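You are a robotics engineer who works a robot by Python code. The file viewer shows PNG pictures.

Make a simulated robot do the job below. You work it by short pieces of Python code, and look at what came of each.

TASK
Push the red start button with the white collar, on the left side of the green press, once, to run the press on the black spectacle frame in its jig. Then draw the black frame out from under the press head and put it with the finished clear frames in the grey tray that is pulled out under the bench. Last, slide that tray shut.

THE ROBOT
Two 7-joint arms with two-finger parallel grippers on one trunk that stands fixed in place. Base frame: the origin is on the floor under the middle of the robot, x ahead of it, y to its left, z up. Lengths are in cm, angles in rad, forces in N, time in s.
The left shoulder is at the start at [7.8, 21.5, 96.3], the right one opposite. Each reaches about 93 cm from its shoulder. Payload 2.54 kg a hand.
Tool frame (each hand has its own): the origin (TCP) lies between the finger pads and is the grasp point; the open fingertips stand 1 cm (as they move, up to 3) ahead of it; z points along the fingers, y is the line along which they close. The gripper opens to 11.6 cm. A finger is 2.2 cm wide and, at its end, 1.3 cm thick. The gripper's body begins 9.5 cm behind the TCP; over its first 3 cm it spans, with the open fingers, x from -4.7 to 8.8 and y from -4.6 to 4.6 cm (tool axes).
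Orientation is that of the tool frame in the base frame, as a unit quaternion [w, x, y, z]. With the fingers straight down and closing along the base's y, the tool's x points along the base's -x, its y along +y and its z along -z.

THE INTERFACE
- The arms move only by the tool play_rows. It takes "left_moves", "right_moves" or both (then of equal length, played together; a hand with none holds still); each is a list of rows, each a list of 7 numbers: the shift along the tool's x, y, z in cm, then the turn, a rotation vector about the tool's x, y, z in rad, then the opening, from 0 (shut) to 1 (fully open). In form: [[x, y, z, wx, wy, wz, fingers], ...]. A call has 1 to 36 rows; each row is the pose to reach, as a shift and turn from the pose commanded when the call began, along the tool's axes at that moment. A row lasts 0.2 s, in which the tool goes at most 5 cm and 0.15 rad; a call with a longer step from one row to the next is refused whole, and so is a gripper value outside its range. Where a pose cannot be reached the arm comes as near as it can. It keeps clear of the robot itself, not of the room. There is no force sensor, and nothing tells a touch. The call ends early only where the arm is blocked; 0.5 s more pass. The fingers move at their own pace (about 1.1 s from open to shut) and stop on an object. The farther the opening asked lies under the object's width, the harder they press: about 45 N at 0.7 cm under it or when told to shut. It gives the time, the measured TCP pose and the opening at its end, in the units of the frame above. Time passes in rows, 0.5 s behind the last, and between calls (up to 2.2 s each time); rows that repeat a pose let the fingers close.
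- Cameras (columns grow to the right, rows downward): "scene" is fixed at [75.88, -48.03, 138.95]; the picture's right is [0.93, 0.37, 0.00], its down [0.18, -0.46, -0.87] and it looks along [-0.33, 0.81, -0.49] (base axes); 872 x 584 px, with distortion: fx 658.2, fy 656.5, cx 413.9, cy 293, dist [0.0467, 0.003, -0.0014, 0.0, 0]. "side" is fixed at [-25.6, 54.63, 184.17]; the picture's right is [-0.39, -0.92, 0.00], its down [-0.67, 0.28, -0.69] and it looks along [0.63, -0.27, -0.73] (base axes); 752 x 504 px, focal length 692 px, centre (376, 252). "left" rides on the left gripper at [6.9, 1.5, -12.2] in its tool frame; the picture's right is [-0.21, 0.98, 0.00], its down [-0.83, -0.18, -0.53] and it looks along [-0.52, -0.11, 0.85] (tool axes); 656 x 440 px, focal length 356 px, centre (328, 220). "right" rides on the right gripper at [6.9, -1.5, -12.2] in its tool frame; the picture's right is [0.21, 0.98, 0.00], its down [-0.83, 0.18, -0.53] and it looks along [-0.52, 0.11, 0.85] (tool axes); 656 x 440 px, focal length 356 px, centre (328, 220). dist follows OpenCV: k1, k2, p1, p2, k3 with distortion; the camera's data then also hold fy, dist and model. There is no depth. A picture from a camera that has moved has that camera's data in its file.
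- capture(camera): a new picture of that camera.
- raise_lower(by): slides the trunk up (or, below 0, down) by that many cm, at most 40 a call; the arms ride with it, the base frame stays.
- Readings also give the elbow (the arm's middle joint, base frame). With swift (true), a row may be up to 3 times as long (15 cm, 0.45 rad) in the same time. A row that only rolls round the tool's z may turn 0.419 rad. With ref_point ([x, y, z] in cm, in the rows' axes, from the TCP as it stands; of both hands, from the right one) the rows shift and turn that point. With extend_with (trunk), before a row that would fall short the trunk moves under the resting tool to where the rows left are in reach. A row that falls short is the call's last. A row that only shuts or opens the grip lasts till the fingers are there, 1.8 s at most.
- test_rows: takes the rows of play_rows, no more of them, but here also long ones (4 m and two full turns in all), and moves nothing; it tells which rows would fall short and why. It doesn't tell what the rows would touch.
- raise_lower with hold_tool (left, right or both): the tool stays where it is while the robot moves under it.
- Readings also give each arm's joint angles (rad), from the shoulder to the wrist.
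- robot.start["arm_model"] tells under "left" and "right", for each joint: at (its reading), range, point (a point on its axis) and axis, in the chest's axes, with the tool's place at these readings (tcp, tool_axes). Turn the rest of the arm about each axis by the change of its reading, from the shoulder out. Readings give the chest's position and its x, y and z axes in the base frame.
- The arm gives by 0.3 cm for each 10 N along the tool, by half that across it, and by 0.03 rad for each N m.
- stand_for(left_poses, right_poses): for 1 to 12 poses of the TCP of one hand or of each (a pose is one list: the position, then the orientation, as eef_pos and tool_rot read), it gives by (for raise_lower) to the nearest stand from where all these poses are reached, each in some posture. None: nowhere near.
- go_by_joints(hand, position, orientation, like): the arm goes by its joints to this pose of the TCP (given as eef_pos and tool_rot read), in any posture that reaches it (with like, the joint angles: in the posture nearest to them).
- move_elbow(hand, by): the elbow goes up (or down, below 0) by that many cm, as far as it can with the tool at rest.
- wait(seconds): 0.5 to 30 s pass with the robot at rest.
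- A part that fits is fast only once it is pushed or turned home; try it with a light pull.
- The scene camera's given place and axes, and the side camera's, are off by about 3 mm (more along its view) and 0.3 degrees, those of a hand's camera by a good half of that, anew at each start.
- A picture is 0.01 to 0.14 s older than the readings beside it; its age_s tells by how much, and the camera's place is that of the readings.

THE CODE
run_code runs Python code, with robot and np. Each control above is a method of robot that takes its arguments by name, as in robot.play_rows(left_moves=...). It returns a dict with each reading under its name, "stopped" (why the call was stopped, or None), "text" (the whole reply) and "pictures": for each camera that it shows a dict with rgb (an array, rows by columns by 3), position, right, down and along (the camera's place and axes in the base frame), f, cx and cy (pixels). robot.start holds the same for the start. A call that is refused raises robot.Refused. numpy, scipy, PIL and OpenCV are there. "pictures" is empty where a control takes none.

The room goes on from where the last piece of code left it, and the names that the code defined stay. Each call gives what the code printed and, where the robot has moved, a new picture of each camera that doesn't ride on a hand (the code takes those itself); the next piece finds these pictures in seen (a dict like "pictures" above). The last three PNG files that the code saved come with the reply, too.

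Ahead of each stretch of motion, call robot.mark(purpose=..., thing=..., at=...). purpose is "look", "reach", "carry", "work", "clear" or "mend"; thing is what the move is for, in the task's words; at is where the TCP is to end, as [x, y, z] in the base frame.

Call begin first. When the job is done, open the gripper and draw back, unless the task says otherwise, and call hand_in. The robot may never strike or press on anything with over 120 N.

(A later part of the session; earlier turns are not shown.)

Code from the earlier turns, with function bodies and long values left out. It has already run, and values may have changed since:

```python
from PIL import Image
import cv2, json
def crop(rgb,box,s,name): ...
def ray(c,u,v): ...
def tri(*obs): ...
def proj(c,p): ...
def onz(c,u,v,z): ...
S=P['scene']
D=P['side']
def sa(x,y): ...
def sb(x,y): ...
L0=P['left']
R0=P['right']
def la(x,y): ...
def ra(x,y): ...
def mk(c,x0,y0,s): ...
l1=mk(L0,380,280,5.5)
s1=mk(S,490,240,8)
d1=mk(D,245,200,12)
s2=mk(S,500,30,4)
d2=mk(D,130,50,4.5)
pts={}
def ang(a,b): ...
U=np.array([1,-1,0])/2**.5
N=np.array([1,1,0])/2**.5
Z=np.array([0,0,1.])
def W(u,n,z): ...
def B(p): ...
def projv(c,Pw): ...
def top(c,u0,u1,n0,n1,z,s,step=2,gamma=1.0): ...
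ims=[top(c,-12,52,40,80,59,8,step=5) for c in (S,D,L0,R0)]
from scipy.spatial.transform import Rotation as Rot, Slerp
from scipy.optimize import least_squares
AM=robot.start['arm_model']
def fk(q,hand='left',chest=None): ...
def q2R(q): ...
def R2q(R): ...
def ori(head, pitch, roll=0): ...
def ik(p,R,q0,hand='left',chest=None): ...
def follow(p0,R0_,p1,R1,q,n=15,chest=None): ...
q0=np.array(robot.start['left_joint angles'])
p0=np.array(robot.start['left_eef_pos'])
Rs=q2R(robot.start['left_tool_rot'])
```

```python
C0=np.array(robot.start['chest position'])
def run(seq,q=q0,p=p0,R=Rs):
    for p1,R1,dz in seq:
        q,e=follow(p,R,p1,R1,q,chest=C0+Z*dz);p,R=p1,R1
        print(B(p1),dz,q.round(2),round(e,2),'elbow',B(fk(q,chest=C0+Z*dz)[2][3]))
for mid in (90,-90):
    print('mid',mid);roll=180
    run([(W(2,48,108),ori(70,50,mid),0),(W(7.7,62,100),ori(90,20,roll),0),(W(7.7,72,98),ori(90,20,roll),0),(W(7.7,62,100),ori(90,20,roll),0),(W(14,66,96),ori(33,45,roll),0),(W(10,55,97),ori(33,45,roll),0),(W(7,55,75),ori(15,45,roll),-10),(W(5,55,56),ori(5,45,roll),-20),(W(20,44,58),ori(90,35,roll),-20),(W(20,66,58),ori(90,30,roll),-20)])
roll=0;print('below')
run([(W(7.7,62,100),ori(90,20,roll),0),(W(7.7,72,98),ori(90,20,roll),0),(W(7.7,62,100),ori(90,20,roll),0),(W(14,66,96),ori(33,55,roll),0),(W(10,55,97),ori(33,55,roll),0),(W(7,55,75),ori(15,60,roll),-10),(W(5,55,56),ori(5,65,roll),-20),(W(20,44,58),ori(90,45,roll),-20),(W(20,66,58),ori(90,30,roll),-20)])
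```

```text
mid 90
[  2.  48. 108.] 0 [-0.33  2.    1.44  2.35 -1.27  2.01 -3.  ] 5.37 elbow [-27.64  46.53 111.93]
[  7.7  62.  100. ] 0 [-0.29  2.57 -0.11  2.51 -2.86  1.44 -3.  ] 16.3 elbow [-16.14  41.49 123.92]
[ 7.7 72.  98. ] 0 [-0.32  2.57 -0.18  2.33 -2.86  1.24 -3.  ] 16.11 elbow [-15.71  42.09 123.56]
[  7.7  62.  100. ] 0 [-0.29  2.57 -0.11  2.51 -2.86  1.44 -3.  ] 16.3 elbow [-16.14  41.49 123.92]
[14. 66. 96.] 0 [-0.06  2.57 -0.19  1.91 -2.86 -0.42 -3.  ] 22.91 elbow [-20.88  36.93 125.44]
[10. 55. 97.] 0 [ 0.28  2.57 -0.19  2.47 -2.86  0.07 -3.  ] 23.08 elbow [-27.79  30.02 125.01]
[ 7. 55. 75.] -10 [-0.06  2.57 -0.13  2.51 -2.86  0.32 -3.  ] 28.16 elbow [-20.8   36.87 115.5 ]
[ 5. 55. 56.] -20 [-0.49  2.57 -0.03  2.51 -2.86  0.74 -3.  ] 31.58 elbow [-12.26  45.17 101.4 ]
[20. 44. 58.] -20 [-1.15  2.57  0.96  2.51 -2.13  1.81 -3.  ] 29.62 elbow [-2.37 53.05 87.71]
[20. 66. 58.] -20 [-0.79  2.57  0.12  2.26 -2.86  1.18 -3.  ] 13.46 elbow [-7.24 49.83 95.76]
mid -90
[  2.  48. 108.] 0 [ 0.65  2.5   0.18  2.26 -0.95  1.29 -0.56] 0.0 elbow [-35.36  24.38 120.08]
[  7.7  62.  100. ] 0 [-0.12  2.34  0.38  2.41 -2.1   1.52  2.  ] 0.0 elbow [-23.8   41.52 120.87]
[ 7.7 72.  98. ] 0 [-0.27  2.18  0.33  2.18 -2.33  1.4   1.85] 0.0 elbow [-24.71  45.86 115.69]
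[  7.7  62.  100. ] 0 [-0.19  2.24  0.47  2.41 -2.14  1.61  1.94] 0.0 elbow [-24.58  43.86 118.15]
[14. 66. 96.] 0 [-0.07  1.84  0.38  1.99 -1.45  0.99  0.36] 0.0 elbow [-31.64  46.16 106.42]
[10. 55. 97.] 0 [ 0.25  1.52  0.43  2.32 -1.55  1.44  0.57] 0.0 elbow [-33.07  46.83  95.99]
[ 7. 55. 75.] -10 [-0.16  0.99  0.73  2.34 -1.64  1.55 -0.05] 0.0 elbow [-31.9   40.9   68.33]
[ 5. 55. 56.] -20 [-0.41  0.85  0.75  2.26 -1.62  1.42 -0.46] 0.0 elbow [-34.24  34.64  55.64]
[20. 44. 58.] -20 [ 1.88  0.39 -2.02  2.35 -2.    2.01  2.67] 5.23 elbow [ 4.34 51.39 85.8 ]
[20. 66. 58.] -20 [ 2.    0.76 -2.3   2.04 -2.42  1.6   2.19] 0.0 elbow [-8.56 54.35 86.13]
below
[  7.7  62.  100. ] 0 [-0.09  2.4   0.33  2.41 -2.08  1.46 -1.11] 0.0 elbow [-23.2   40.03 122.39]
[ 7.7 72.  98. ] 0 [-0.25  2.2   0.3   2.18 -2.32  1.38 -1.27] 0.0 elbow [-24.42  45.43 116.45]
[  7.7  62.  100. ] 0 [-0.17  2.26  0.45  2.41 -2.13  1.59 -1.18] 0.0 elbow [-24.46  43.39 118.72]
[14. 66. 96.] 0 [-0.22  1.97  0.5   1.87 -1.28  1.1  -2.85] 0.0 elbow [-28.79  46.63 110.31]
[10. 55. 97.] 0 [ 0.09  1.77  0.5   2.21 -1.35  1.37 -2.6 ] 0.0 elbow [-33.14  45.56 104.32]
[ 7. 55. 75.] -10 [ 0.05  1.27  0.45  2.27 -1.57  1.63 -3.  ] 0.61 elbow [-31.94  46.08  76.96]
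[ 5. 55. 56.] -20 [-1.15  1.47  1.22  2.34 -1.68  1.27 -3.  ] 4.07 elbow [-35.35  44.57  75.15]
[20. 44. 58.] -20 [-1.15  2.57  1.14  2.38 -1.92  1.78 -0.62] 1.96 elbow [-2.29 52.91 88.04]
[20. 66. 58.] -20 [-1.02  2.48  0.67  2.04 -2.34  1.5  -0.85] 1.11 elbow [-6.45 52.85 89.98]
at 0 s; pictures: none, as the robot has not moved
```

```python
from scipy.interpolate import PchipInterpolator, CubicSpline
cmd={'p':p0.copy(),'R':Rs.copy(),'s':np.r_[B(p0),45,90,0,1.0]}
def pose(s): return W(*s[:3]),ori(*s[3:6])
def plan(way,vmax=4.0,wmax=0.135,nmin=3,ramp=3,spline=False):
    # way: list of [u,n,z,head,pitch,roll,grip]; smooth path from the commanded state
    A=np.array([cmd['s']]+[list(w) for w in way],float)
    def cost(a,b):
        pa,Ra=pose(a);pb,Rb=pose(b)
        return max(np.linalg.norm(pa-pb)/vmax,Rot.from_matrix(Ra.T@Rb).magnitude()/wmax,1e-6)
    d=[0]
    for a,b in zip(A[:-1],A[1:]):
        L=[a+(b-a)*t for t in np.linspace(0,1,9)]
        d.append(d[-1]+max(0.3,sum(cost(x,y) for x,y in zip(L[:-1],L[1:]))))
    f=PchipInterpolator(d,A) if not spline else CubicSpline(d,A,bc_type='natural')
    T=np.linspace(0,d[-1],200);F=f(T)
    c=np.r_[0,np.cumsum([cost(a,b) for a,b in zip(F[:-1],F[1:])])]
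    n=nmin
    while True:
        v=np.minimum(1,np.minimum(np.arange(1,n+1),np.arange(n,0,-1))/ramp)
        if v.sum()>=c[-1]: break
        n+=1
    return f(np.interp(np.cumsum(v)/v.sum()*c[-1],c,T))
def rows(St):
    out=[]
    for s in St:
        p,R=pose(s)
        out.append([float(x) for x in np.r_[cmd['R'].T@(p-cmd['p']),Rot.from_matrix(cmd['R'].T@R).as_rotvec(),np.clip(s[6],0,1)]])
    return out
def state(r):
    p=np.array(r['left_eef_pos']);R=q2R(r['left_tool_rot'])
    print('t',r['time_s'],'stopped',r['stopped'],'B',B(p),'err',(B(p)-B(cmd['p'])).round(2),'rot err',Rot.from_matrix(cmd['R'].T@R).as_rotvec().round(3),'w',r['left_gripper_width'],'q',r['left_joint angles'],'elbow',B(r['left_elbow']),'trunk',r['trunk travel left (down, up)'])
def play(St,**k):
    global last
    r=robot.play_rows(left_moves=rows(St),**k)
    cmd['s']=np.array(St[-1]);cmd['p'],cmd['R']=pose(St[-1]);last=r
    state(r);print(r['text'][-400:] if r['stopped'] else '')
    return r
print(np.abs(ori(45,90,0)-Rs).max())
St=plan([[6.3,62.5,102.0,82,25,-180,0]],wmax=0.145)
print(len(St))
q=q0
for s in St:
    q,e=ik(*pose(s),q)
    print(s.round(1),q.round(2),round(e,2))
print(robot.test_rows(left_moves=rows(St))['text'])
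```

```text
1.1102230246251565e-16
29
[ -4.5  33.4 114.9  45.4  89.2  -2.2   1. ] [ 0.56  2.52  0.36  1.88 -0.31  2.01 -2.58] 0.0
[ -4.2  34.1 114.6  46.3  87.7  -6.5   1. ] [ 0.56  2.5   0.37  1.89 -0.34  1.98 -2.48] 0.0
[ -3.8  35.1 114.1  47.7  85.3 -13.    0.9] [ 0.57  2.49  0.36  1.9  -0.37  1.94 -2.35] 0.0
[ -3.4  36.2 113.6  49.   83.  -19.5   0.9] [ 0.58  2.48  0.34  1.92 -0.41  1.9  -2.23] 0.0
[ -3.1  37.3 113.2  50.3  80.6 -26.    0.9] [ 0.59  2.48  0.32  1.94 -0.45  1.86 -2.11] 0.0
[ -2.7  38.3 112.7  51.7  78.3 -32.5   0.8] [ 0.6   2.47  0.3   1.96 -0.48  1.81 -1.98] 0.0
[ -2.3  39.4 112.2  53.   75.9 -39.    0.8] [ 0.61  2.46  0.29  1.98 -0.52  1.77 -1.86] 0.0
[ -1.9  40.5 111.7  54.4  73.6 -45.5   0.7] [ 0.62  2.46  0.27  2.   -0.55  1.72 -1.73] 0.0
[ -1.5  41.5 111.3  55.7  71.2 -52.    0.7] [ 0.63  2.46  0.25  2.02 -0.59  1.67 -1.59] 0.0
[ -1.1  42.6 110.8  57.   68.9 -58.6   0.7] [ 0.64  2.45  0.23  2.05 -0.63  1.63 -1.46] 0.0
[ -0.7  43.7 110.3  58.4  66.5 -65.1   0.6] [ 0.64  2.45  0.22  2.07 -0.67  1.58 -1.32] 0.0
[ -0.3  44.7 109.8  59.7  64.1 -71.7   0.6] [ 0.65  2.44  0.2   2.09 -0.71  1.53 -1.18] 0.0
[ 1.000e-01  4.580e+01  1.094e+02  6.110e+01  6.170e+01 -7.830e+01
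  6.000e-01] [ 0.65  2.44  0.19  2.12 -0.76  1.48 -1.03] 0.0
[  0.5  46.9 108.9  62.4  59.4 -84.9   0.5] [ 0.65  2.44  0.17  2.15 -0.81  1.43 -0.88] 0.0
[  0.9  48.  108.4  63.8  57.  -91.5   0.5] [ 0.65  2.43  0.16  2.17 -0.86  1.39 -0.73] 0.0
[  1.3  49.1 107.9  65.2  54.6 -98.1   0.5] [ 0.64  2.43  0.14  2.2  -0.92  1.34 -0.57] 0.0
[   1.7   50.2  107.4   66.5   52.2 -104.8    0.4] [ 0.63  2.43  0.13  2.22 -0.98  1.3  -0.4 ] 0.0
[   2.1   51.3  107.    67.9   49.7 -111.5    0.4] [ 0.62  2.42  0.12  2.25 -1.05  1.26 -0.23] 0.0
[   2.5   52.4  106.5   69.3   47.3 -118.2    0.3] [ 0.6   2.42  0.11  2.27 -1.12  1.22 -0.05] 0.0
[   3.    53.5  106.    70.7   44.9 -124.9    0.3] [ 0.58  2.41  0.11  2.29 -1.2   1.19  0.14] 0.0
[   3.4   54.6  105.5   72.1   42.4 -131.7    0.3] [ 0.55  2.41  0.1   2.32 -1.29  1.17  0.33] 0.0
[   3.8   55.7  105.    73.5   40.  -138.5    0.2] [ 0.52  2.4   0.1   2.34 -1.38  1.15  0.53] 0.0
[   4.2   56.8  104.5   74.9   37.5 -145.3    0.2] [ 0.48  2.38  0.11  2.35 -1.48  1.15  0.73] 0.0
[   4.6   57.9  104.    76.3   35.  -152.2    0.2] [ 0.43  2.36  0.12  2.37 -1.59  1.16  0.94] 0.0
[ 5.000e+00  5.910e+01  1.035e+02  7.770e+01  3.260e+01 -1.591e+02
  1.000e-01] [ 0.37  2.34  0.13  2.38 -1.69  1.18  1.14] 0.0
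[ 5.50e+00  6.02e+01  1.03e+02  7.91e+01  3.01e+01 -1.66e+02  1.00e-01] [ 0.31  2.32  0.15  2.39 -1.8   1.21  1.34] 0.0
[   5.9   61.4  102.5   80.6   27.5 -173.     0. ] [ 0.24  2.29  0.17  2.39 -1.9   1.25  1.54] 0.0
[   6.2   62.1  102.2   81.5   25.8 -177.7    0. ] [ 0.19  2.27  0.19  2.39 -1.97  1.28  1.67] 0.0
[   6.3   62.5  102.    82.    25.  -180.     0. ] [ 0.16  2.26  0.21  2.39 -2.01  1.3   1.72] 0.0
left hand would fall short: row 24, 25, 26, 27, 28, 29 (row 24: joint 6, 7 at its end (1 is at the shoulder); short by 0.6 cm and 2.635 rad; another posture of the arm reaches the last pose; with extend_with the robot looks for a place from which the rows are in reach)
at 0 s; pictures: scene, side
```

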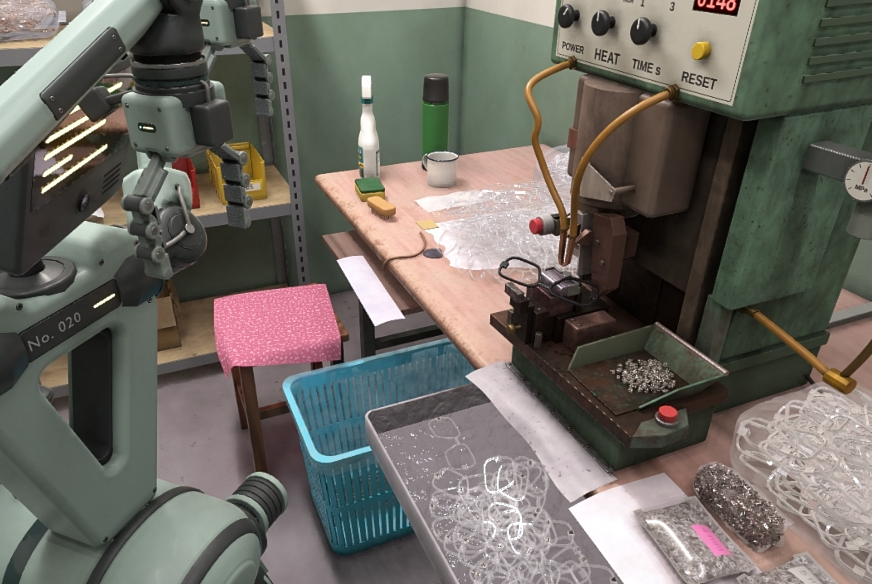

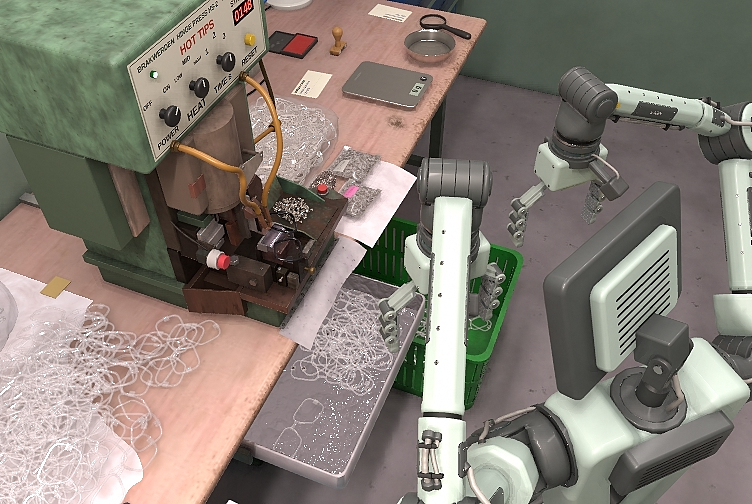

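```python
np.set_printoptions(suppress=True,linewidth=160)
def rows(St):
    out=[];prev=np.zeros(3)
    for s in St:
        p,R=pose(s)
        w=Rot.from_matrix(cmd['R'].T@R).as_rotvec();a=np.linalg.norm(w)
        if a>1:
            w2=w*(a-2*np.pi)/a
            if np.linalg.norm(w2-prev)<np.linalg.norm(w-prev): w=w2
        prev=w
        out.append([float(x) for x in np.r_[cmd['R'].T@(p-cmd['p']),w,np.clip(s[6],0,1)]])
    return out
St=plan([[6.3,62.5,102.0,82,25,-180,0]],wmax=0.14)
rr=np.array(rows(St));print(len(rr),np.linalg.norm(np.diff(rr[:,3:6],axis=0),axis=1).round(3))
t=robot.test_rows(left_moves=rows(St));print(t['text'])
```

```text
30 [0.092 0.137 0.137 0.137 0.137 0.137 0.137 0.137 0.138 0.138 0.138 0.138 0.138 0.138 0.139 0.139 0.14  0.141 0.142 0.143 0.145 0.148 0.151 0.155 0.16  0.167
 0.175 0.122 0.063]
every row is in reach
at 0 s; pictures: scene, side
```

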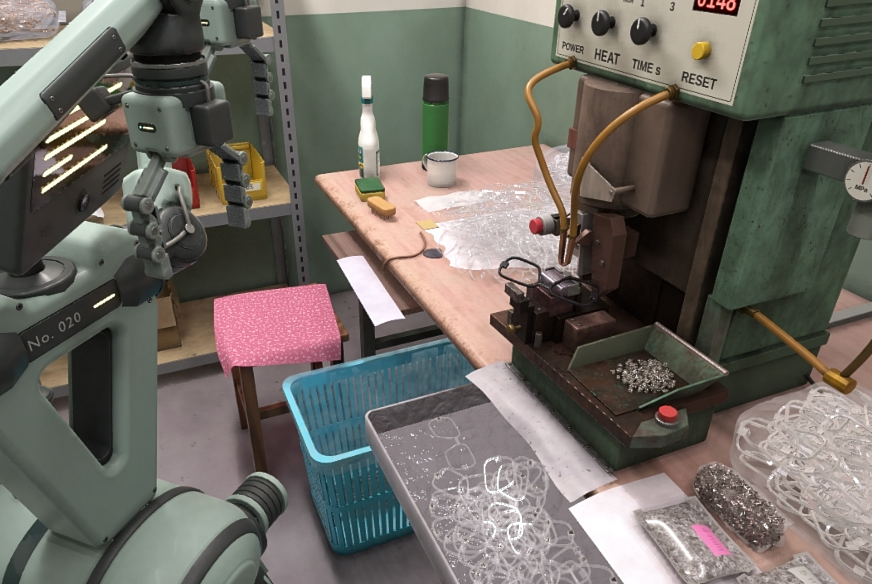

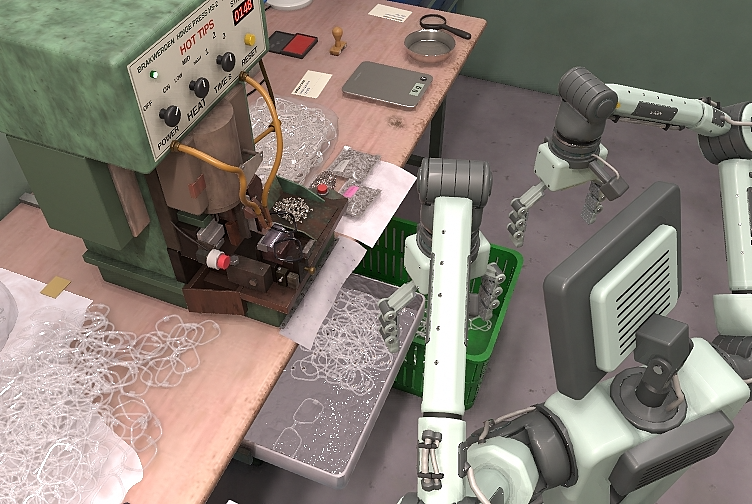

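```python
robot.mark(purpose='reach',thing='red start button with the white collar',at=[float(x) for x in W(6.3,62.5,102.0)])
try:
    r=play(St)
except robot.Refused as e:
    print('refused',e)
    St=plan([[6.3,62.5,102.0,82,25,-180,0]],wmax=0.118);r=play(St)
L1=robot.capture(camera='left')['pictures']['left']
crop(L1['rgb'],(0,0,656,440),1.8,'a.png')
```

```text
t 6.4 stopped None B [  6.47  62.66 102.15] err [0.17 0.16 0.15] rot err [ 0.001 -0.003  0.003] w 0.01 q [0.176, 2.323, 0.169, 2.386, -1.984, 1.241, 1.745] elbow [-29.11  37.16 120.47] trunk [-20.0, 8.9]
at 6 s; pictures: scene, side, a.png
```

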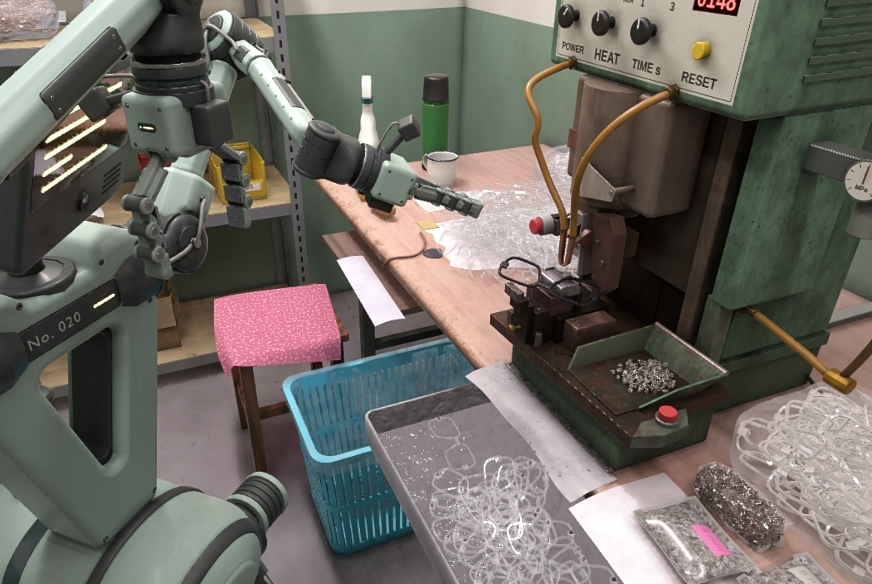

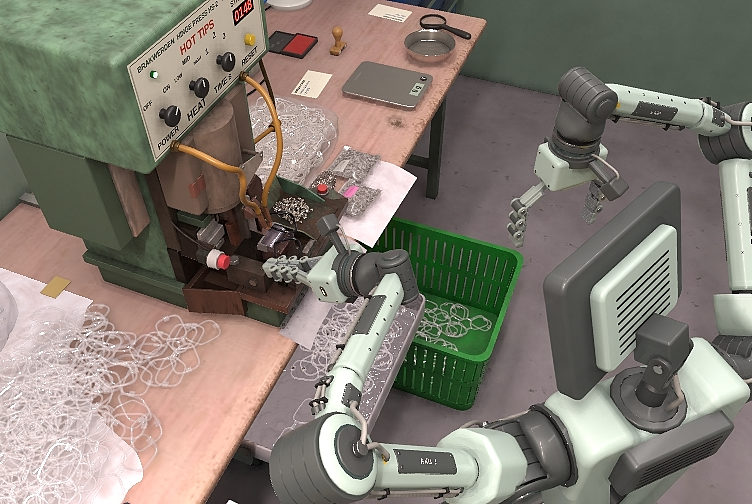

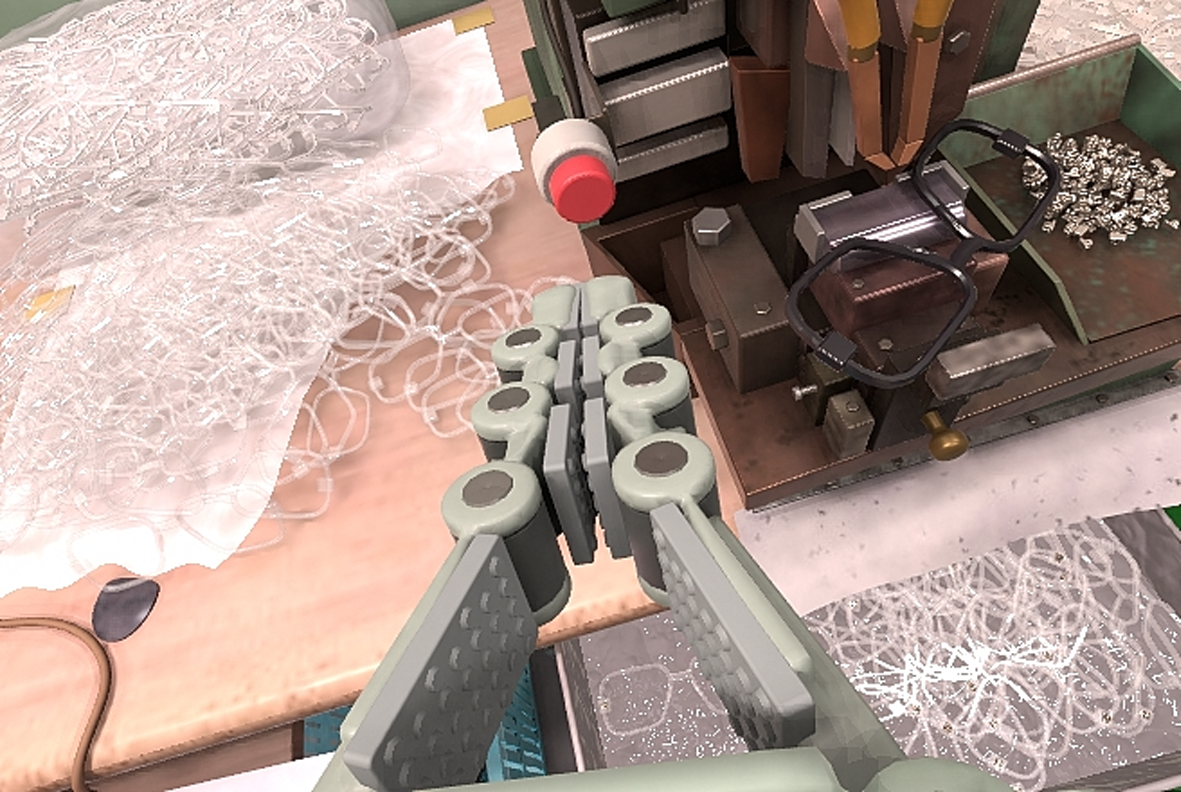

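```python
S1=seen['scene'];D1=seen['side']
print({a:b for a,b in L1.items() if a!='rgb'})
crop(S1['rgb'],(430,180,570,260),7,'a.png')
crop(D1['rgb'],(195,230,325,305),8,'b.png')
crop(L1['rgb'],(270,50,620,270),3.3,'c.png')
```

```text
{'position': array([ 43.28,  33.7 , 113.54]), 'right': array([ 0.5132, -0.8357, -0.1954]), 'down': array([-0.7768, -0.3556, -0.5196]), 'along': array([ 0.3648,  0.4185, -0.8317]), 'f': 355.7, 'cx': 328.0, 'cy': 220.0, 'age_s': 0.025}
at 6 s; pictures: a.png, b.png, c.png
```

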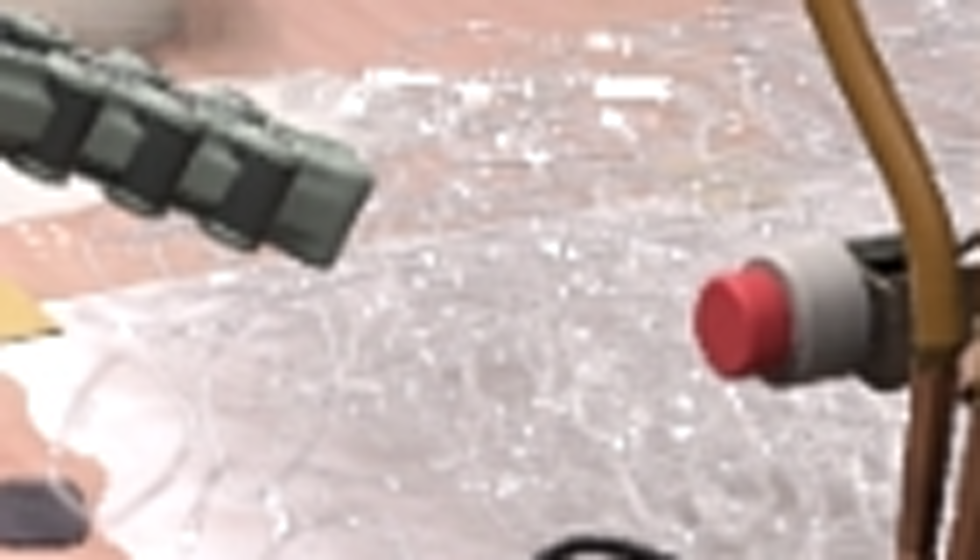

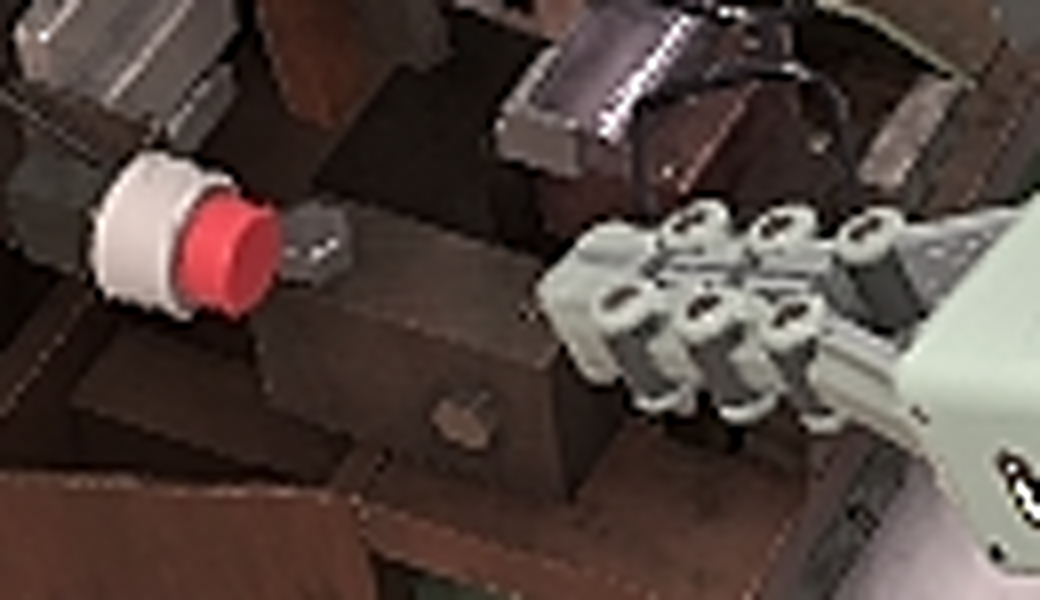

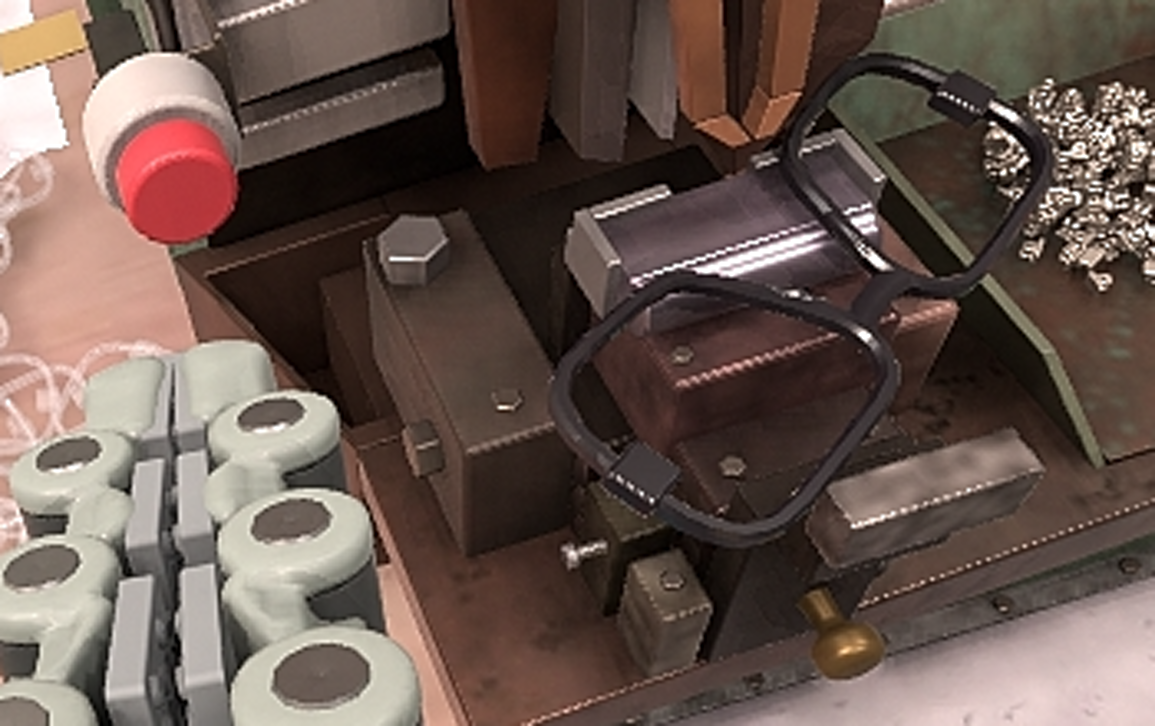

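```python
s3=mk(S1,430,180,7);d4=mk(D1,195,230,8);l2=mk(L1,270,50,3.3)
pT=np.array(r['left_eef_pos']);RT=q2R(r['left_tool_rot'])
def T(p): return (RT.T@(np.array(p)-pT)).round(2)
def tb(*o):
    p,e=tri(*o);return B(p),e
print('btn',tb(s3(722,326),d4(254,261),l2(179,201)),tb(s3(722,326),l2(179,201)),tb(s3(722,326),d4(254,261)))
p,e=tri(s3(358,160),d4(566,262),l2(172,352));print('tip top mid',B(p),T(p),e)
p,e=tri(s3(372,182),l2(258,345));print('tip top right',B(p),T(p),e)
o,d=ray(*l2(172,352));o=T(o);d=RT.T@d;print('x=1.1 plane',o+d*(1.1-o[0])/d[0],'x=1.0',o+d*(1.0-o[0])/d[0])
print('lugL',tb(s1(115,190),l2(645,475)),tb(s1(115,190),l2(645,475),d1(535,700)))
print('lugR',tb(s1(832,445),l2(965,92)))
print('bridge',tb(s1(435,365),l2(878,298)))
print('stop FL',tb(s1(125,355),l2(850,528)),'FR',tb(s1(220,440),l2(1043,465)),'BR',tb(s1(268,425),l2(1015,428)))
print('tip',tb(sa(420,427),l2(742,140)))
# rim fit
rimL=[(562,400),(580,352),(630,312),(690,280),(760,293),(830,316),(875,345),(886,380),(850,445),(810,500),(770,530),(735,537),(690,522),(600,455)]
scL=np.array([(115,185),(150,155),(200,141),(260,155),(330,185),(385,215),(398,260),(396,320),(385,352),(340,368),(290,364),(220,341),(150,312),(95,285),(76,255),(85,215)],float)
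rimR=[(792,150),(812,103),(845,72),(880,63),(920,72),(1005,115),(1035,145),(1040,180),(1010,230),(975,275),(940,288),(900,277),(850,235),(812,195)]
scR=np.array([(480,400),(500,365),(560,330),(620,305),(670,305),(740,325),(820,355),(857,385),(860,420),(835,470),(800,505),(760,518),(690,505),(600,475),(510,440)],float)
def dseg(p,poly):
    a=poly;b=np.roll(poly,-1,0);t=np.clip(((p-a)*(b-a)).sum(1)/((b-a)**2).sum(1),0,1)
    return np.linalg.norm(a+(b-a)*t[:,None]-p,axis=1).min()
def onplane(ob,pl):
    o,d=ray(*ob);nn=Z-pl[1]*U-pl[2]*N;c=W(20,68,pl[0]);return o+d*((c-o)@nn)/(d@nn)
def fitrim(rim,sc):
    def f(pl):
        return [dseg((proj(S,onplane(l2(*q),pl))-[490,240]+.5)*8-.5,sc) for q in rim]
    o=least_squares(f,[94.8,-0.1,0]);print(o.x.round(3),np.round(o.fun,1));return o.x
plL=fitrim(rimL,scL);RL=np.array([onplane(l2(*q),plL) for q in rimL]);print(np.array([B(p) for p in RL]))
plR=fitrim(rimR,scR);RR=np.array([onplane(l2(*q),plR) for q in rimR]);print(np.array([B(p) for p in RR]))
```

```text
btn (array([ 7.67, 74.02, 97.34]), [0.11, 0.17, 0.18]) (array([ 7.81, 73.78, 97.46]), [0.04, 0.04]) (array([ 7.52, 74.06, 97.39]), [0.08, 0.08])
tip top mid [  6.51  65.24 102.24] [ 1.17 -0.32  2.29] [0.16, 0.2, 0.24]
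tip top right [  7.83  64.72 102.39] [1.17 1.06 1.92] [0.01, 0.01]
x=1.1 plane [ 1.1        -0.09471488  2.4616778 ] x=1.0 [ 1.         -0.12101201  2.71587359]
lugL (array([14.04, 65.27, 95.61]), [0.01, 0.01]) (array([13.97, 65.41, 95.57]), [0.1, 0.14, 0.21])
lugR (array([25.  , 73.07, 94.23]), [0.02, 0.02])
bridge (array([20.24, 68.22, 94.48]), [0.03, 0.03])
stop FL (array([17.3 , 63.76, 94.18]), [0.06, 0.06]) FR (array([20.73, 63.71, 94.29]), [0.13, 0.13]) BR (array([20.74, 64.59, 94.36]), [0.07, 0.07])
tip (array([18.94, 71.86, 96.27]), [0.13, 0.13])
[94.511 -0.22   0.158] [1.5 2.5 0.  2.7 0.8 1.6 1.4 0.1 3.2 1.6 1.6 0.9 1.9 1.7]
[[13.3  67.19 95.86]
 [14.05 68.14 95.84]
 [15.35 68.83 95.67]
 [16.82 69.34 95.42]
 [18.02 68.79 95.07]
 [19.1  68.02 94.71]
 [19.61 67.22 94.47]
 [19.41 66.44 94.4 ]
 [18.03 65.26 94.51]
 [16.76 64.36 94.65]
 [15.79 63.94 94.8 ]
 [15.13 63.94 94.94]
 [14.49 64.37 95.15]
 [13.51 65.96 95.62]]
[94.437 -0.209  0.134] [2.7 0.2 0.4 2.1 2.4 1.3 1.3 2.3 1.4 2.4 8.5 4.3 1.9 0. ]
[[20.55 72.32 94.9 ]
 [21.65 73.53 94.83]
 [22.85 74.28 94.68]
 [23.76 74.4  94.51]
 [24.49 73.97 94.3 ]
 [25.61 72.38 93.85]
 [25.74 71.44 93.7 ]
 [25.26 70.5  93.67]
 [23.85 69.37 93.81]
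 [22.49 68.44 93.97]
 [21.63 68.28 94.13]
 [21.   68.7  94.32]
 [20.57 69.9  94.57]
 [20.35 71.05 94.77]]
at 6 s; pictures: none, as the robot has not moved
```

```python
qn=np.array(r['left_joint angles'])
def fr_axes(pl=(94.5,-0.215,0.145),hd=35.3):
    nn=Z-pl[1]*U-pl[2]*N;nn/=np.linalg.norm(nn)
    a=U*np.cos(np.radians(hd))+N*np.sin(np.radians(hd));a=a+Z*(pl[1]*a@U+pl[2]*a@N);a/=np.linalg.norm(a)
    return a,np.cross(nn,a),nn
fa,fb,fn=fr_axes()
def handR(f,nn,th):
    th=np.radians(th);z=f*np.cos(th)-nn*np.sin(th);x=f*np.sin(th)+nn*np.cos(th)
    return np.column_stack([x,np.cross(z,x),z])
def eul(R):
    z=R[:,2];pitch=np.degrees(np.arcsin(-z[2]));head=np.degrees(np.arctan2(z@N,z@U))
    roll=np.degrees(Rot.from_matrix(ori(head,pitch,-180).T@R).as_rotvec()[2])-180
    return np.array([head,pitch,roll])
print('lug',eul(handR(fb,fn,60)),'back bar',eul(handR(fa,fn,52)))
for dz in (0,-8,-15):
  print('--- lug',dz)
  run([(W(14,65,97),handR(fb,fn,60),0),(W(10,55,98),handR(fb,fn,60),0),(W(6,54,80),ori(100,55,-180),dz/2),(W(3,54,57),ori(90,60,-180),dz),(W(10,46,64),ori(80,55,-180),dz),(W(18,46,58),ori(70,45,-180),dz),(W(18,66,58),ori(70,35,-180),dz)],qn,pT,RT)
  print('--- back bar',dz)
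  run([(W(14,67,97),handR(fa,fn,52),0),(W(10,55,98),handR(fa,fn,52),0),(W(6,54,80),ori(20,55,-180),dz/2),(W(5,56,57),ori(5,55,-180),dz),(W(10,46,64),ori(40,55,-180),dz),(W(18,46,58),ori(60,45,-180),dz),(W(18,66,58),ori(70,35,-180),dz)],qn,pT,RT)
```

```text
lug [ 130.78000388   46.16857567 -172.42465171] back bar [  54.11213153   54.98360087 -155.95171497]
--- lug 0
[14. 65. 97.] 0 [-0.66  2.57  0.75  1.64 -1.48  1.81  2.02] 0.0 elbow [ -8.55  47.2  119.34]
[10. 55. 98.] 0 [-0.48  2.52  0.79  1.96 -1.32  1.89  2.23] 0.0 elbow [-12.67  44.73 121.78]
[ 6. 54. 80.] 0.0 [-0.53  2.16  0.52  2.45 -1.83  1.48  2.22] 0.0 elbow [-21.6   49.13 113.13]
[ 3. 54. 57.] 0 [-1.15  2.2   0.28  2.31 -2.57  1.12  2.52] 0.0 elbow [-15.31  54.61 103.28]
[10. 46. 64.] 0 [-1.15  2.49  0.51  2.51 -2.43  1.37  2.65] 0.16 elbow [ -5.23  53.98 106.44]
[18. 46. 58.] 0 [-1.15  2.57  0.41  2.37 -2.67  1.11  2.6 ] 5.73 elbow [ -2.97  53.45 106.89]
[18. 66. 58.] 0 [-1.15  2.57  0.21  1.99 -2.86  0.93  2.64] 5.41 elbow [ -3.28  53.57 106.7 ]
--- back bar 0
[14. 67. 97.] 0 [-0.19  2.15  0.43  1.9  -1.38  1.09  0.35] 0.0 elbow [-26.12  45.03 115.61]
[10. 55. 98.] 0 [ 0.11  2.03  0.43  2.25 -1.38  1.31  0.57] 0.0 elbow [-31.64  42.6  112.83]
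[ 6. 54. 80.] 0.0 [-0.21  1.02  0.64  2.39 -1.77  1.6   0.08] 0.0 elbow [-32.73  40.67  79.12]
[ 5. 56. 57.] 0 [-0.46  0.81  0.34  2.03 -1.92  1.15 -0.63] 0.0 elbow [-34.27  32.7   74.5 ]
[10. 46. 64.] 0 [-0.28  0.23  0.18  2.51 -2.78  1.66  0.02] 1.68 elbow [-21.03  21.35  63.27]
[18. 46. 58.] 0 [ 1.66  0.56 -2.57  2.32 -2.86  1.46  2.5 ] 1.47 elbow [-0.76 54.55 97.51]
[18. 66. 58.] 0 [ 1.72  0.75 -2.57  1.92 -2.86  1.18  2.35] 1.05 elbow [-7.52 55.6  98.6 ]
--- lug -8
[14. 65. 97.] 0 [-0.66  2.57  0.75  1.64 -1.48  1.81  2.02] 0.0 elbow [ -8.55  47.2  119.34]
[10. 55. 98.] 0 [-0.48  2.52  0.79  1.96 -1.32  1.89  2.23] 0.0 elbow [-12.67  44.73 121.78]
[ 6. 54. 80.] -4.0 [-0.42  2.15  0.56  2.43 -1.71  1.53  2.13] 0.0 elbow [-23.15  47.82 110.12]
[ 3. 54. 57.] -8 [-0.83  2.04  0.26  2.44 -2.37  1.22  2.25] 0.0 elbow [-22.27  51.99  98.01]
[10. 46. 64.] -8 [-1.15  2.25  0.92  2.51 -2.09  1.58  2.27] 2.38 elbow [-12.97  54.57  96.77]
[18. 46. 58.] -8 [-1.15  2.57  0.61  2.46 -2.51  1.39  2.53] 2.19 elbow [-2.7  53.31 99.15]
[18. 66. 58.] -8 [-1.15  2.36  0.45  2.08 -2.81  1.15  2.33] 1.39 elbow [-9.94 54.64 97.14]
--- back bar -8
[14. 67. 97.] 0 [-0.19  2.15  0.43  1.9  -1.38  1.09  0.35] 0.0 elbow [-26.12  45.03 115.61]
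[10. 55. 98.] 0 [ 0.11  2.03  0.43  2.25 -1.38  1.31  0.57] 0.0 elbow [-31.64  42.6  112.83]
[ 6. 54. 80.] -4.0 [-0.08  1.09  0.64  2.37 -1.67  1.68  0.14] 0.0 elbow [-31.8   43.18  77.12]
[ 5. 56. 57.] -8 [-0.45  0.88  0.48  2.15 -1.83  1.3  -0.51] 0.0 elbow [-34.7   34.68  68.23]
[10. 46. 64.] -8 [ 0.07  0.49  0.16  2.51 -2.44  2.01  0.32] 3.96 elbow [-18.75  35.5   57.99]
[18. 46. 58.] -8 [ 1.21  0.96 -1.8   2.48 -2.86  1.66  1.87] 3.97 elbow [-14.92  54.41  80.46]
[18. 66. 58.] -8 [ 1.74  1.   -2.33  2.08 -2.86  1.24  2.05] 0.0 elbow [-15.91  55.12  90.48]
--- lug -15
[14. 65. 97.] 0 [-0.66  2.57  0.75  1.64 -1.48  1.81  2.02] 0.0 elbow [ -8.55  47.2  119.34]
[10. 55. 98.] 0 [-0.48  2.52  0.79  1.96 -1.32  1.89  2.23] 0.0 elbow [-12.67  44.73 121.78]
[ 6. 54. 80.] -7.5 [-0.34  2.15  0.59  2.4  -1.61  1.57  2.06] 0.0 elbow [-24.17  46.72 107.45]
[ 3. 54. 57.] -15 [-0.5   1.95  0.22  2.51 -2.13  1.32  2.05] 0.0 elbow [-26.74  49.32  92.36]
[10. 46. 64.] -15 [-1.15  2.14  1.25  2.51 -1.85  1.75  2.09] 2.59 elbow [-16.46  54.2   89.2 ]
[18. 46. 58.] -15 [-1.15  2.48  0.86  2.51 -2.33  1.59  2.38] 2.52 elbow [-5.26 53.85 91.88]
[18. 66. 58.] -15 [-0.97  2.25  0.5   2.17 -2.67  1.16  2.13] 0.0 elbow [-14.52  53.48  92.83]
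--- back bar -15
[14. 67. 97.] 0 [-0.19  2.15  0.43  1.9  -1.38  1.09  0.35] 0.0 elbow [-26.12  45.03 115.61]
[10. 55. 98.] 0 [ 0.11  2.03  0.43  2.25 -1.38  1.31  0.57] 0.0 elbow [-31.64  42.6  112.83]
[ 6. 54. 80.] -7.5 [ 0.03  1.16  0.61  2.34 -1.59  1.71  0.19] 0.0 elbow [-31.3   45.15  76.11]
[ 5. 56. 57.] -15 [-0.38  0.95  0.6   2.21 -1.73  1.44 -0.41] 0.0 elbow [-34.39  37.29  62.87]
[10. 46. 64.] -15 [-0.98  1.65  1.13  2.51 -1.77  1.29  0.95] 4.0 elbow [-31.32  48.23  83.25]
[18. 46. 58.] -15 [-1.15  2.39  0.85  2.51 -2.41  1.48  2.17] 4.24 elbow [-8.36 54.36 91.05]
[18. 66. 58.] -15 [-0.99  2.24  0.52  2.17 -2.67  1.17  2.11] 0.96 elbow [-14.86  53.58  92.38]
at 6 s; pictures: none, as the robot has not moved
```

```python
St=plan([[7.15,69.0,98.2,82,25,-180,0],[7.3,70.6,97.65,82,25,-180,0]],vmax=2.2,ramp=2)
St=np.vstack([St,[[7.3,n,97.65,82,25,-180,0] for n in (71.2,71.75,72.2)]])
print(St[:,:3].round(2))
robot.mark(purpose='work',thing='red start button with the white collar',at=[float(x) for x in W(7.3,72.2,97.65)])
r=play(St); pr=r
print(r['pictures'].keys())
Lp=robot.capture(camera='left')['pictures']['left']
St=plan([[7.25,69.5,97.9,82,25,-180,0],[7.5,62.5,101.5,82,25,-180,0]],vmax=3,ramp=2)
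robot.mark(purpose='clear',thing='red start button with the white collar',at=[float(x) for x in W(7.5,62.5,101.5)])
r=play(St)
L2=robot.capture(camera='left')['pictures']['left']
crop(Lp['rgb'],(0,0,656,440),1.6,'a.png')
crop(L2['rgb'],(0,0,656,440),1.6,'b.png')
if 'scene' in pr['pictures']:
    im=np.hstack([cv2.resize(pr['pictures']['scene']['rgb'][170:330,440:640],None,fx=3,fy=3),cv2.resize(pr['pictures']['side']['rgb'][0:320,150:350],None,fx=1.5,fy=1.5)])
    Image.fromarray(im).save('c.png')
```

```text
[[  6.42  63.23 101.43]
 [  6.64  64.75 100.38]
 [  6.85  66.34  99.45]
 [  7.04  68.    98.63]
 [  7.22  69.72  97.93]
 [  7.3   70.6   97.65]
 [  7.3   71.2   97.65]
 [  7.3   71.75  97.65]
 [  7.3   72.2   97.65]]
t 8.6 stopped None B [ 7.42 71.75 97.89] err [ 0.12 -0.45  0.24] rot err [ 0.001 -0.003  0.003] w 0.01 q [-0.038, 2.244, 0.093, 2.197, -2.218, 1.11, 1.754] elbow [-26.86  41.92 118.12] trunk [-20.0, 8.9]

dict_keys([])
t 10.2 stopped None B [  7.57  62.46 101.71] err [ 0.07 -0.04  0.21] rot err [-0.001  0.004  0.002] w 0.01 q [0.103, 2.285, 0.246, 2.381, -2.012, 1.302, 1.759] elbow [-28.55  38.47 119.58] trunk [-20.0, 8.9]
at 10 s; pictures: scene, side, a.png, b.png
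```

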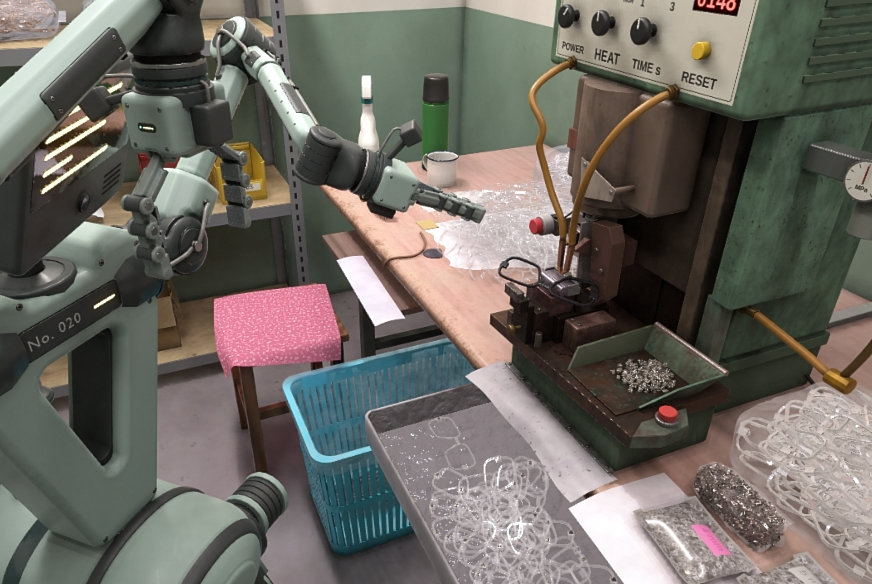

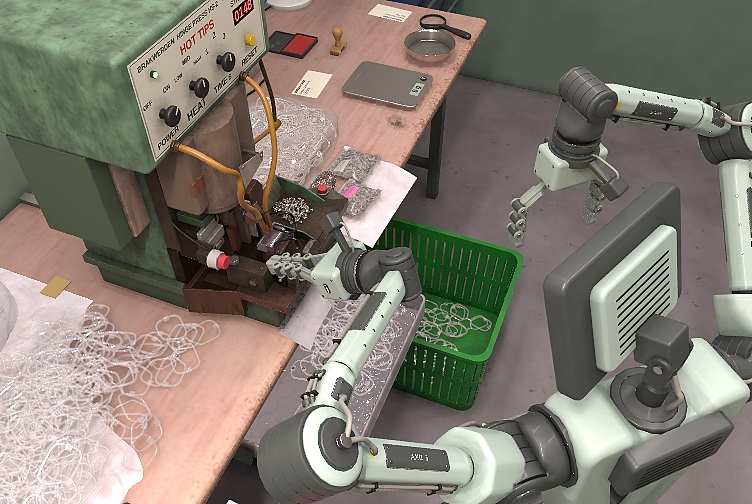

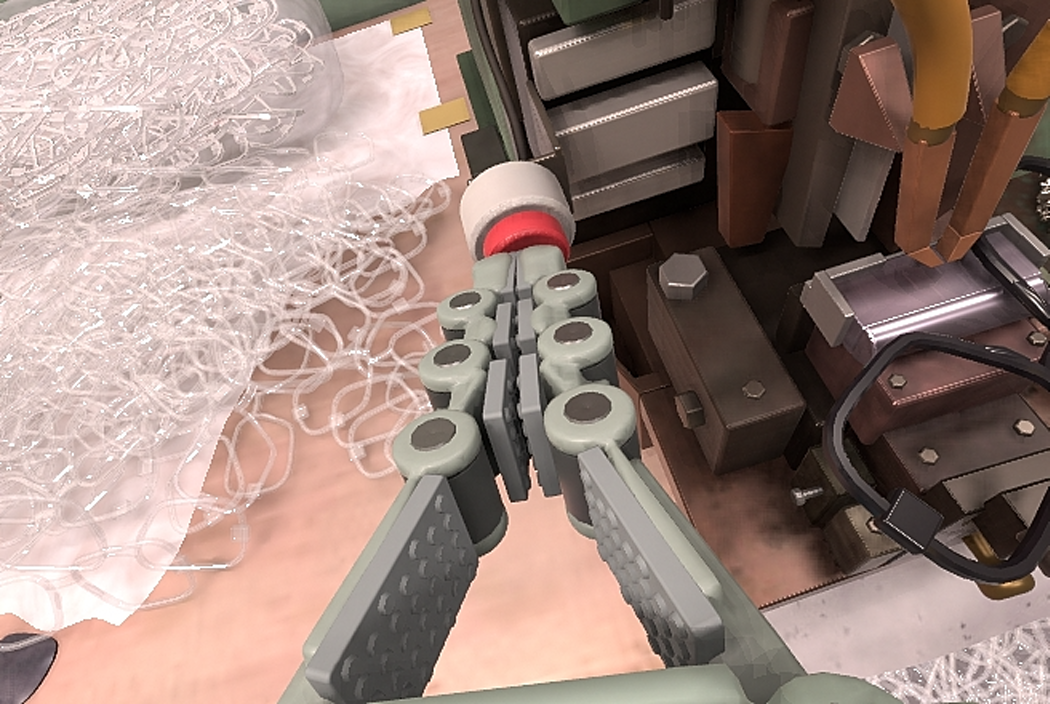

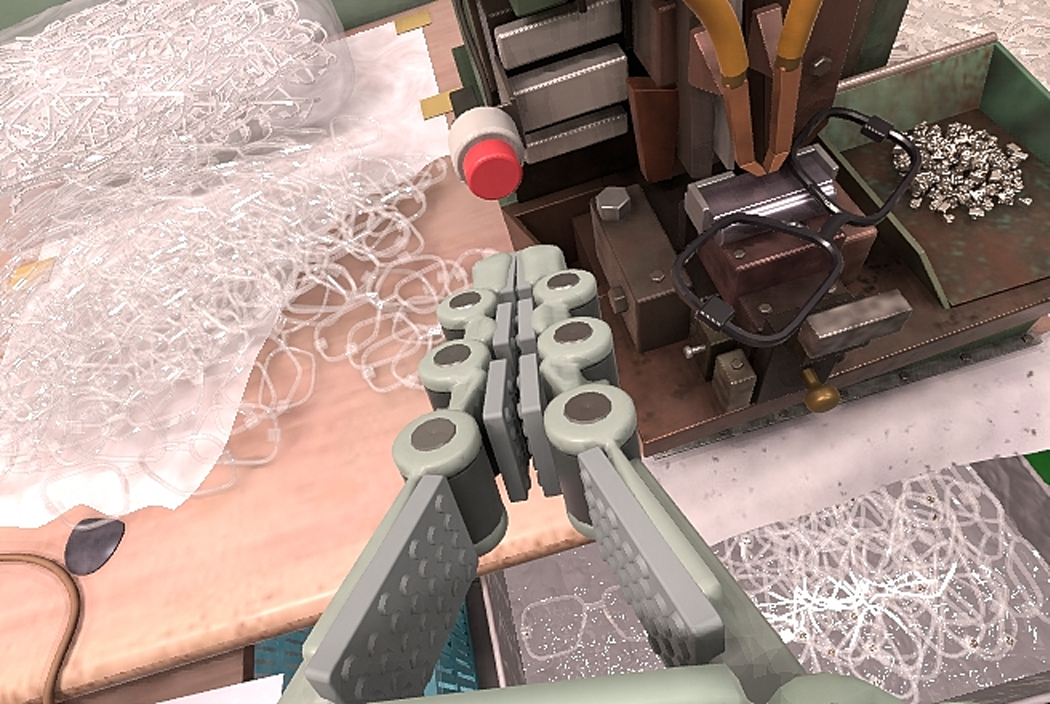

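```python
r=robot.wait(seconds=2.5);state(r)
L3=robot.capture(camera='left')['pictures']['left']
D3=robot.capture(camera='side')['pictures']['side']
crop(L3['rgb'],(270,30,620,250),3.3,'a.png')
crop(D3['rgb'],(130,0,290,150),5,'b.png')
```

```text
t 12.7 stopped None B [  7.57  62.49 101.68] err [ 0.07 -0.01  0.18] rot err [-0.001  0.004  0.002] w 0.01 q [0.101, 2.285, 0.246, 2.381, -2.012, 1.3, 1.761] elbow [-28.48  38.93 119.65] trunk [-20.0, 8.9]
at 13 s; pictures: scene, side, a.png, b.png
```

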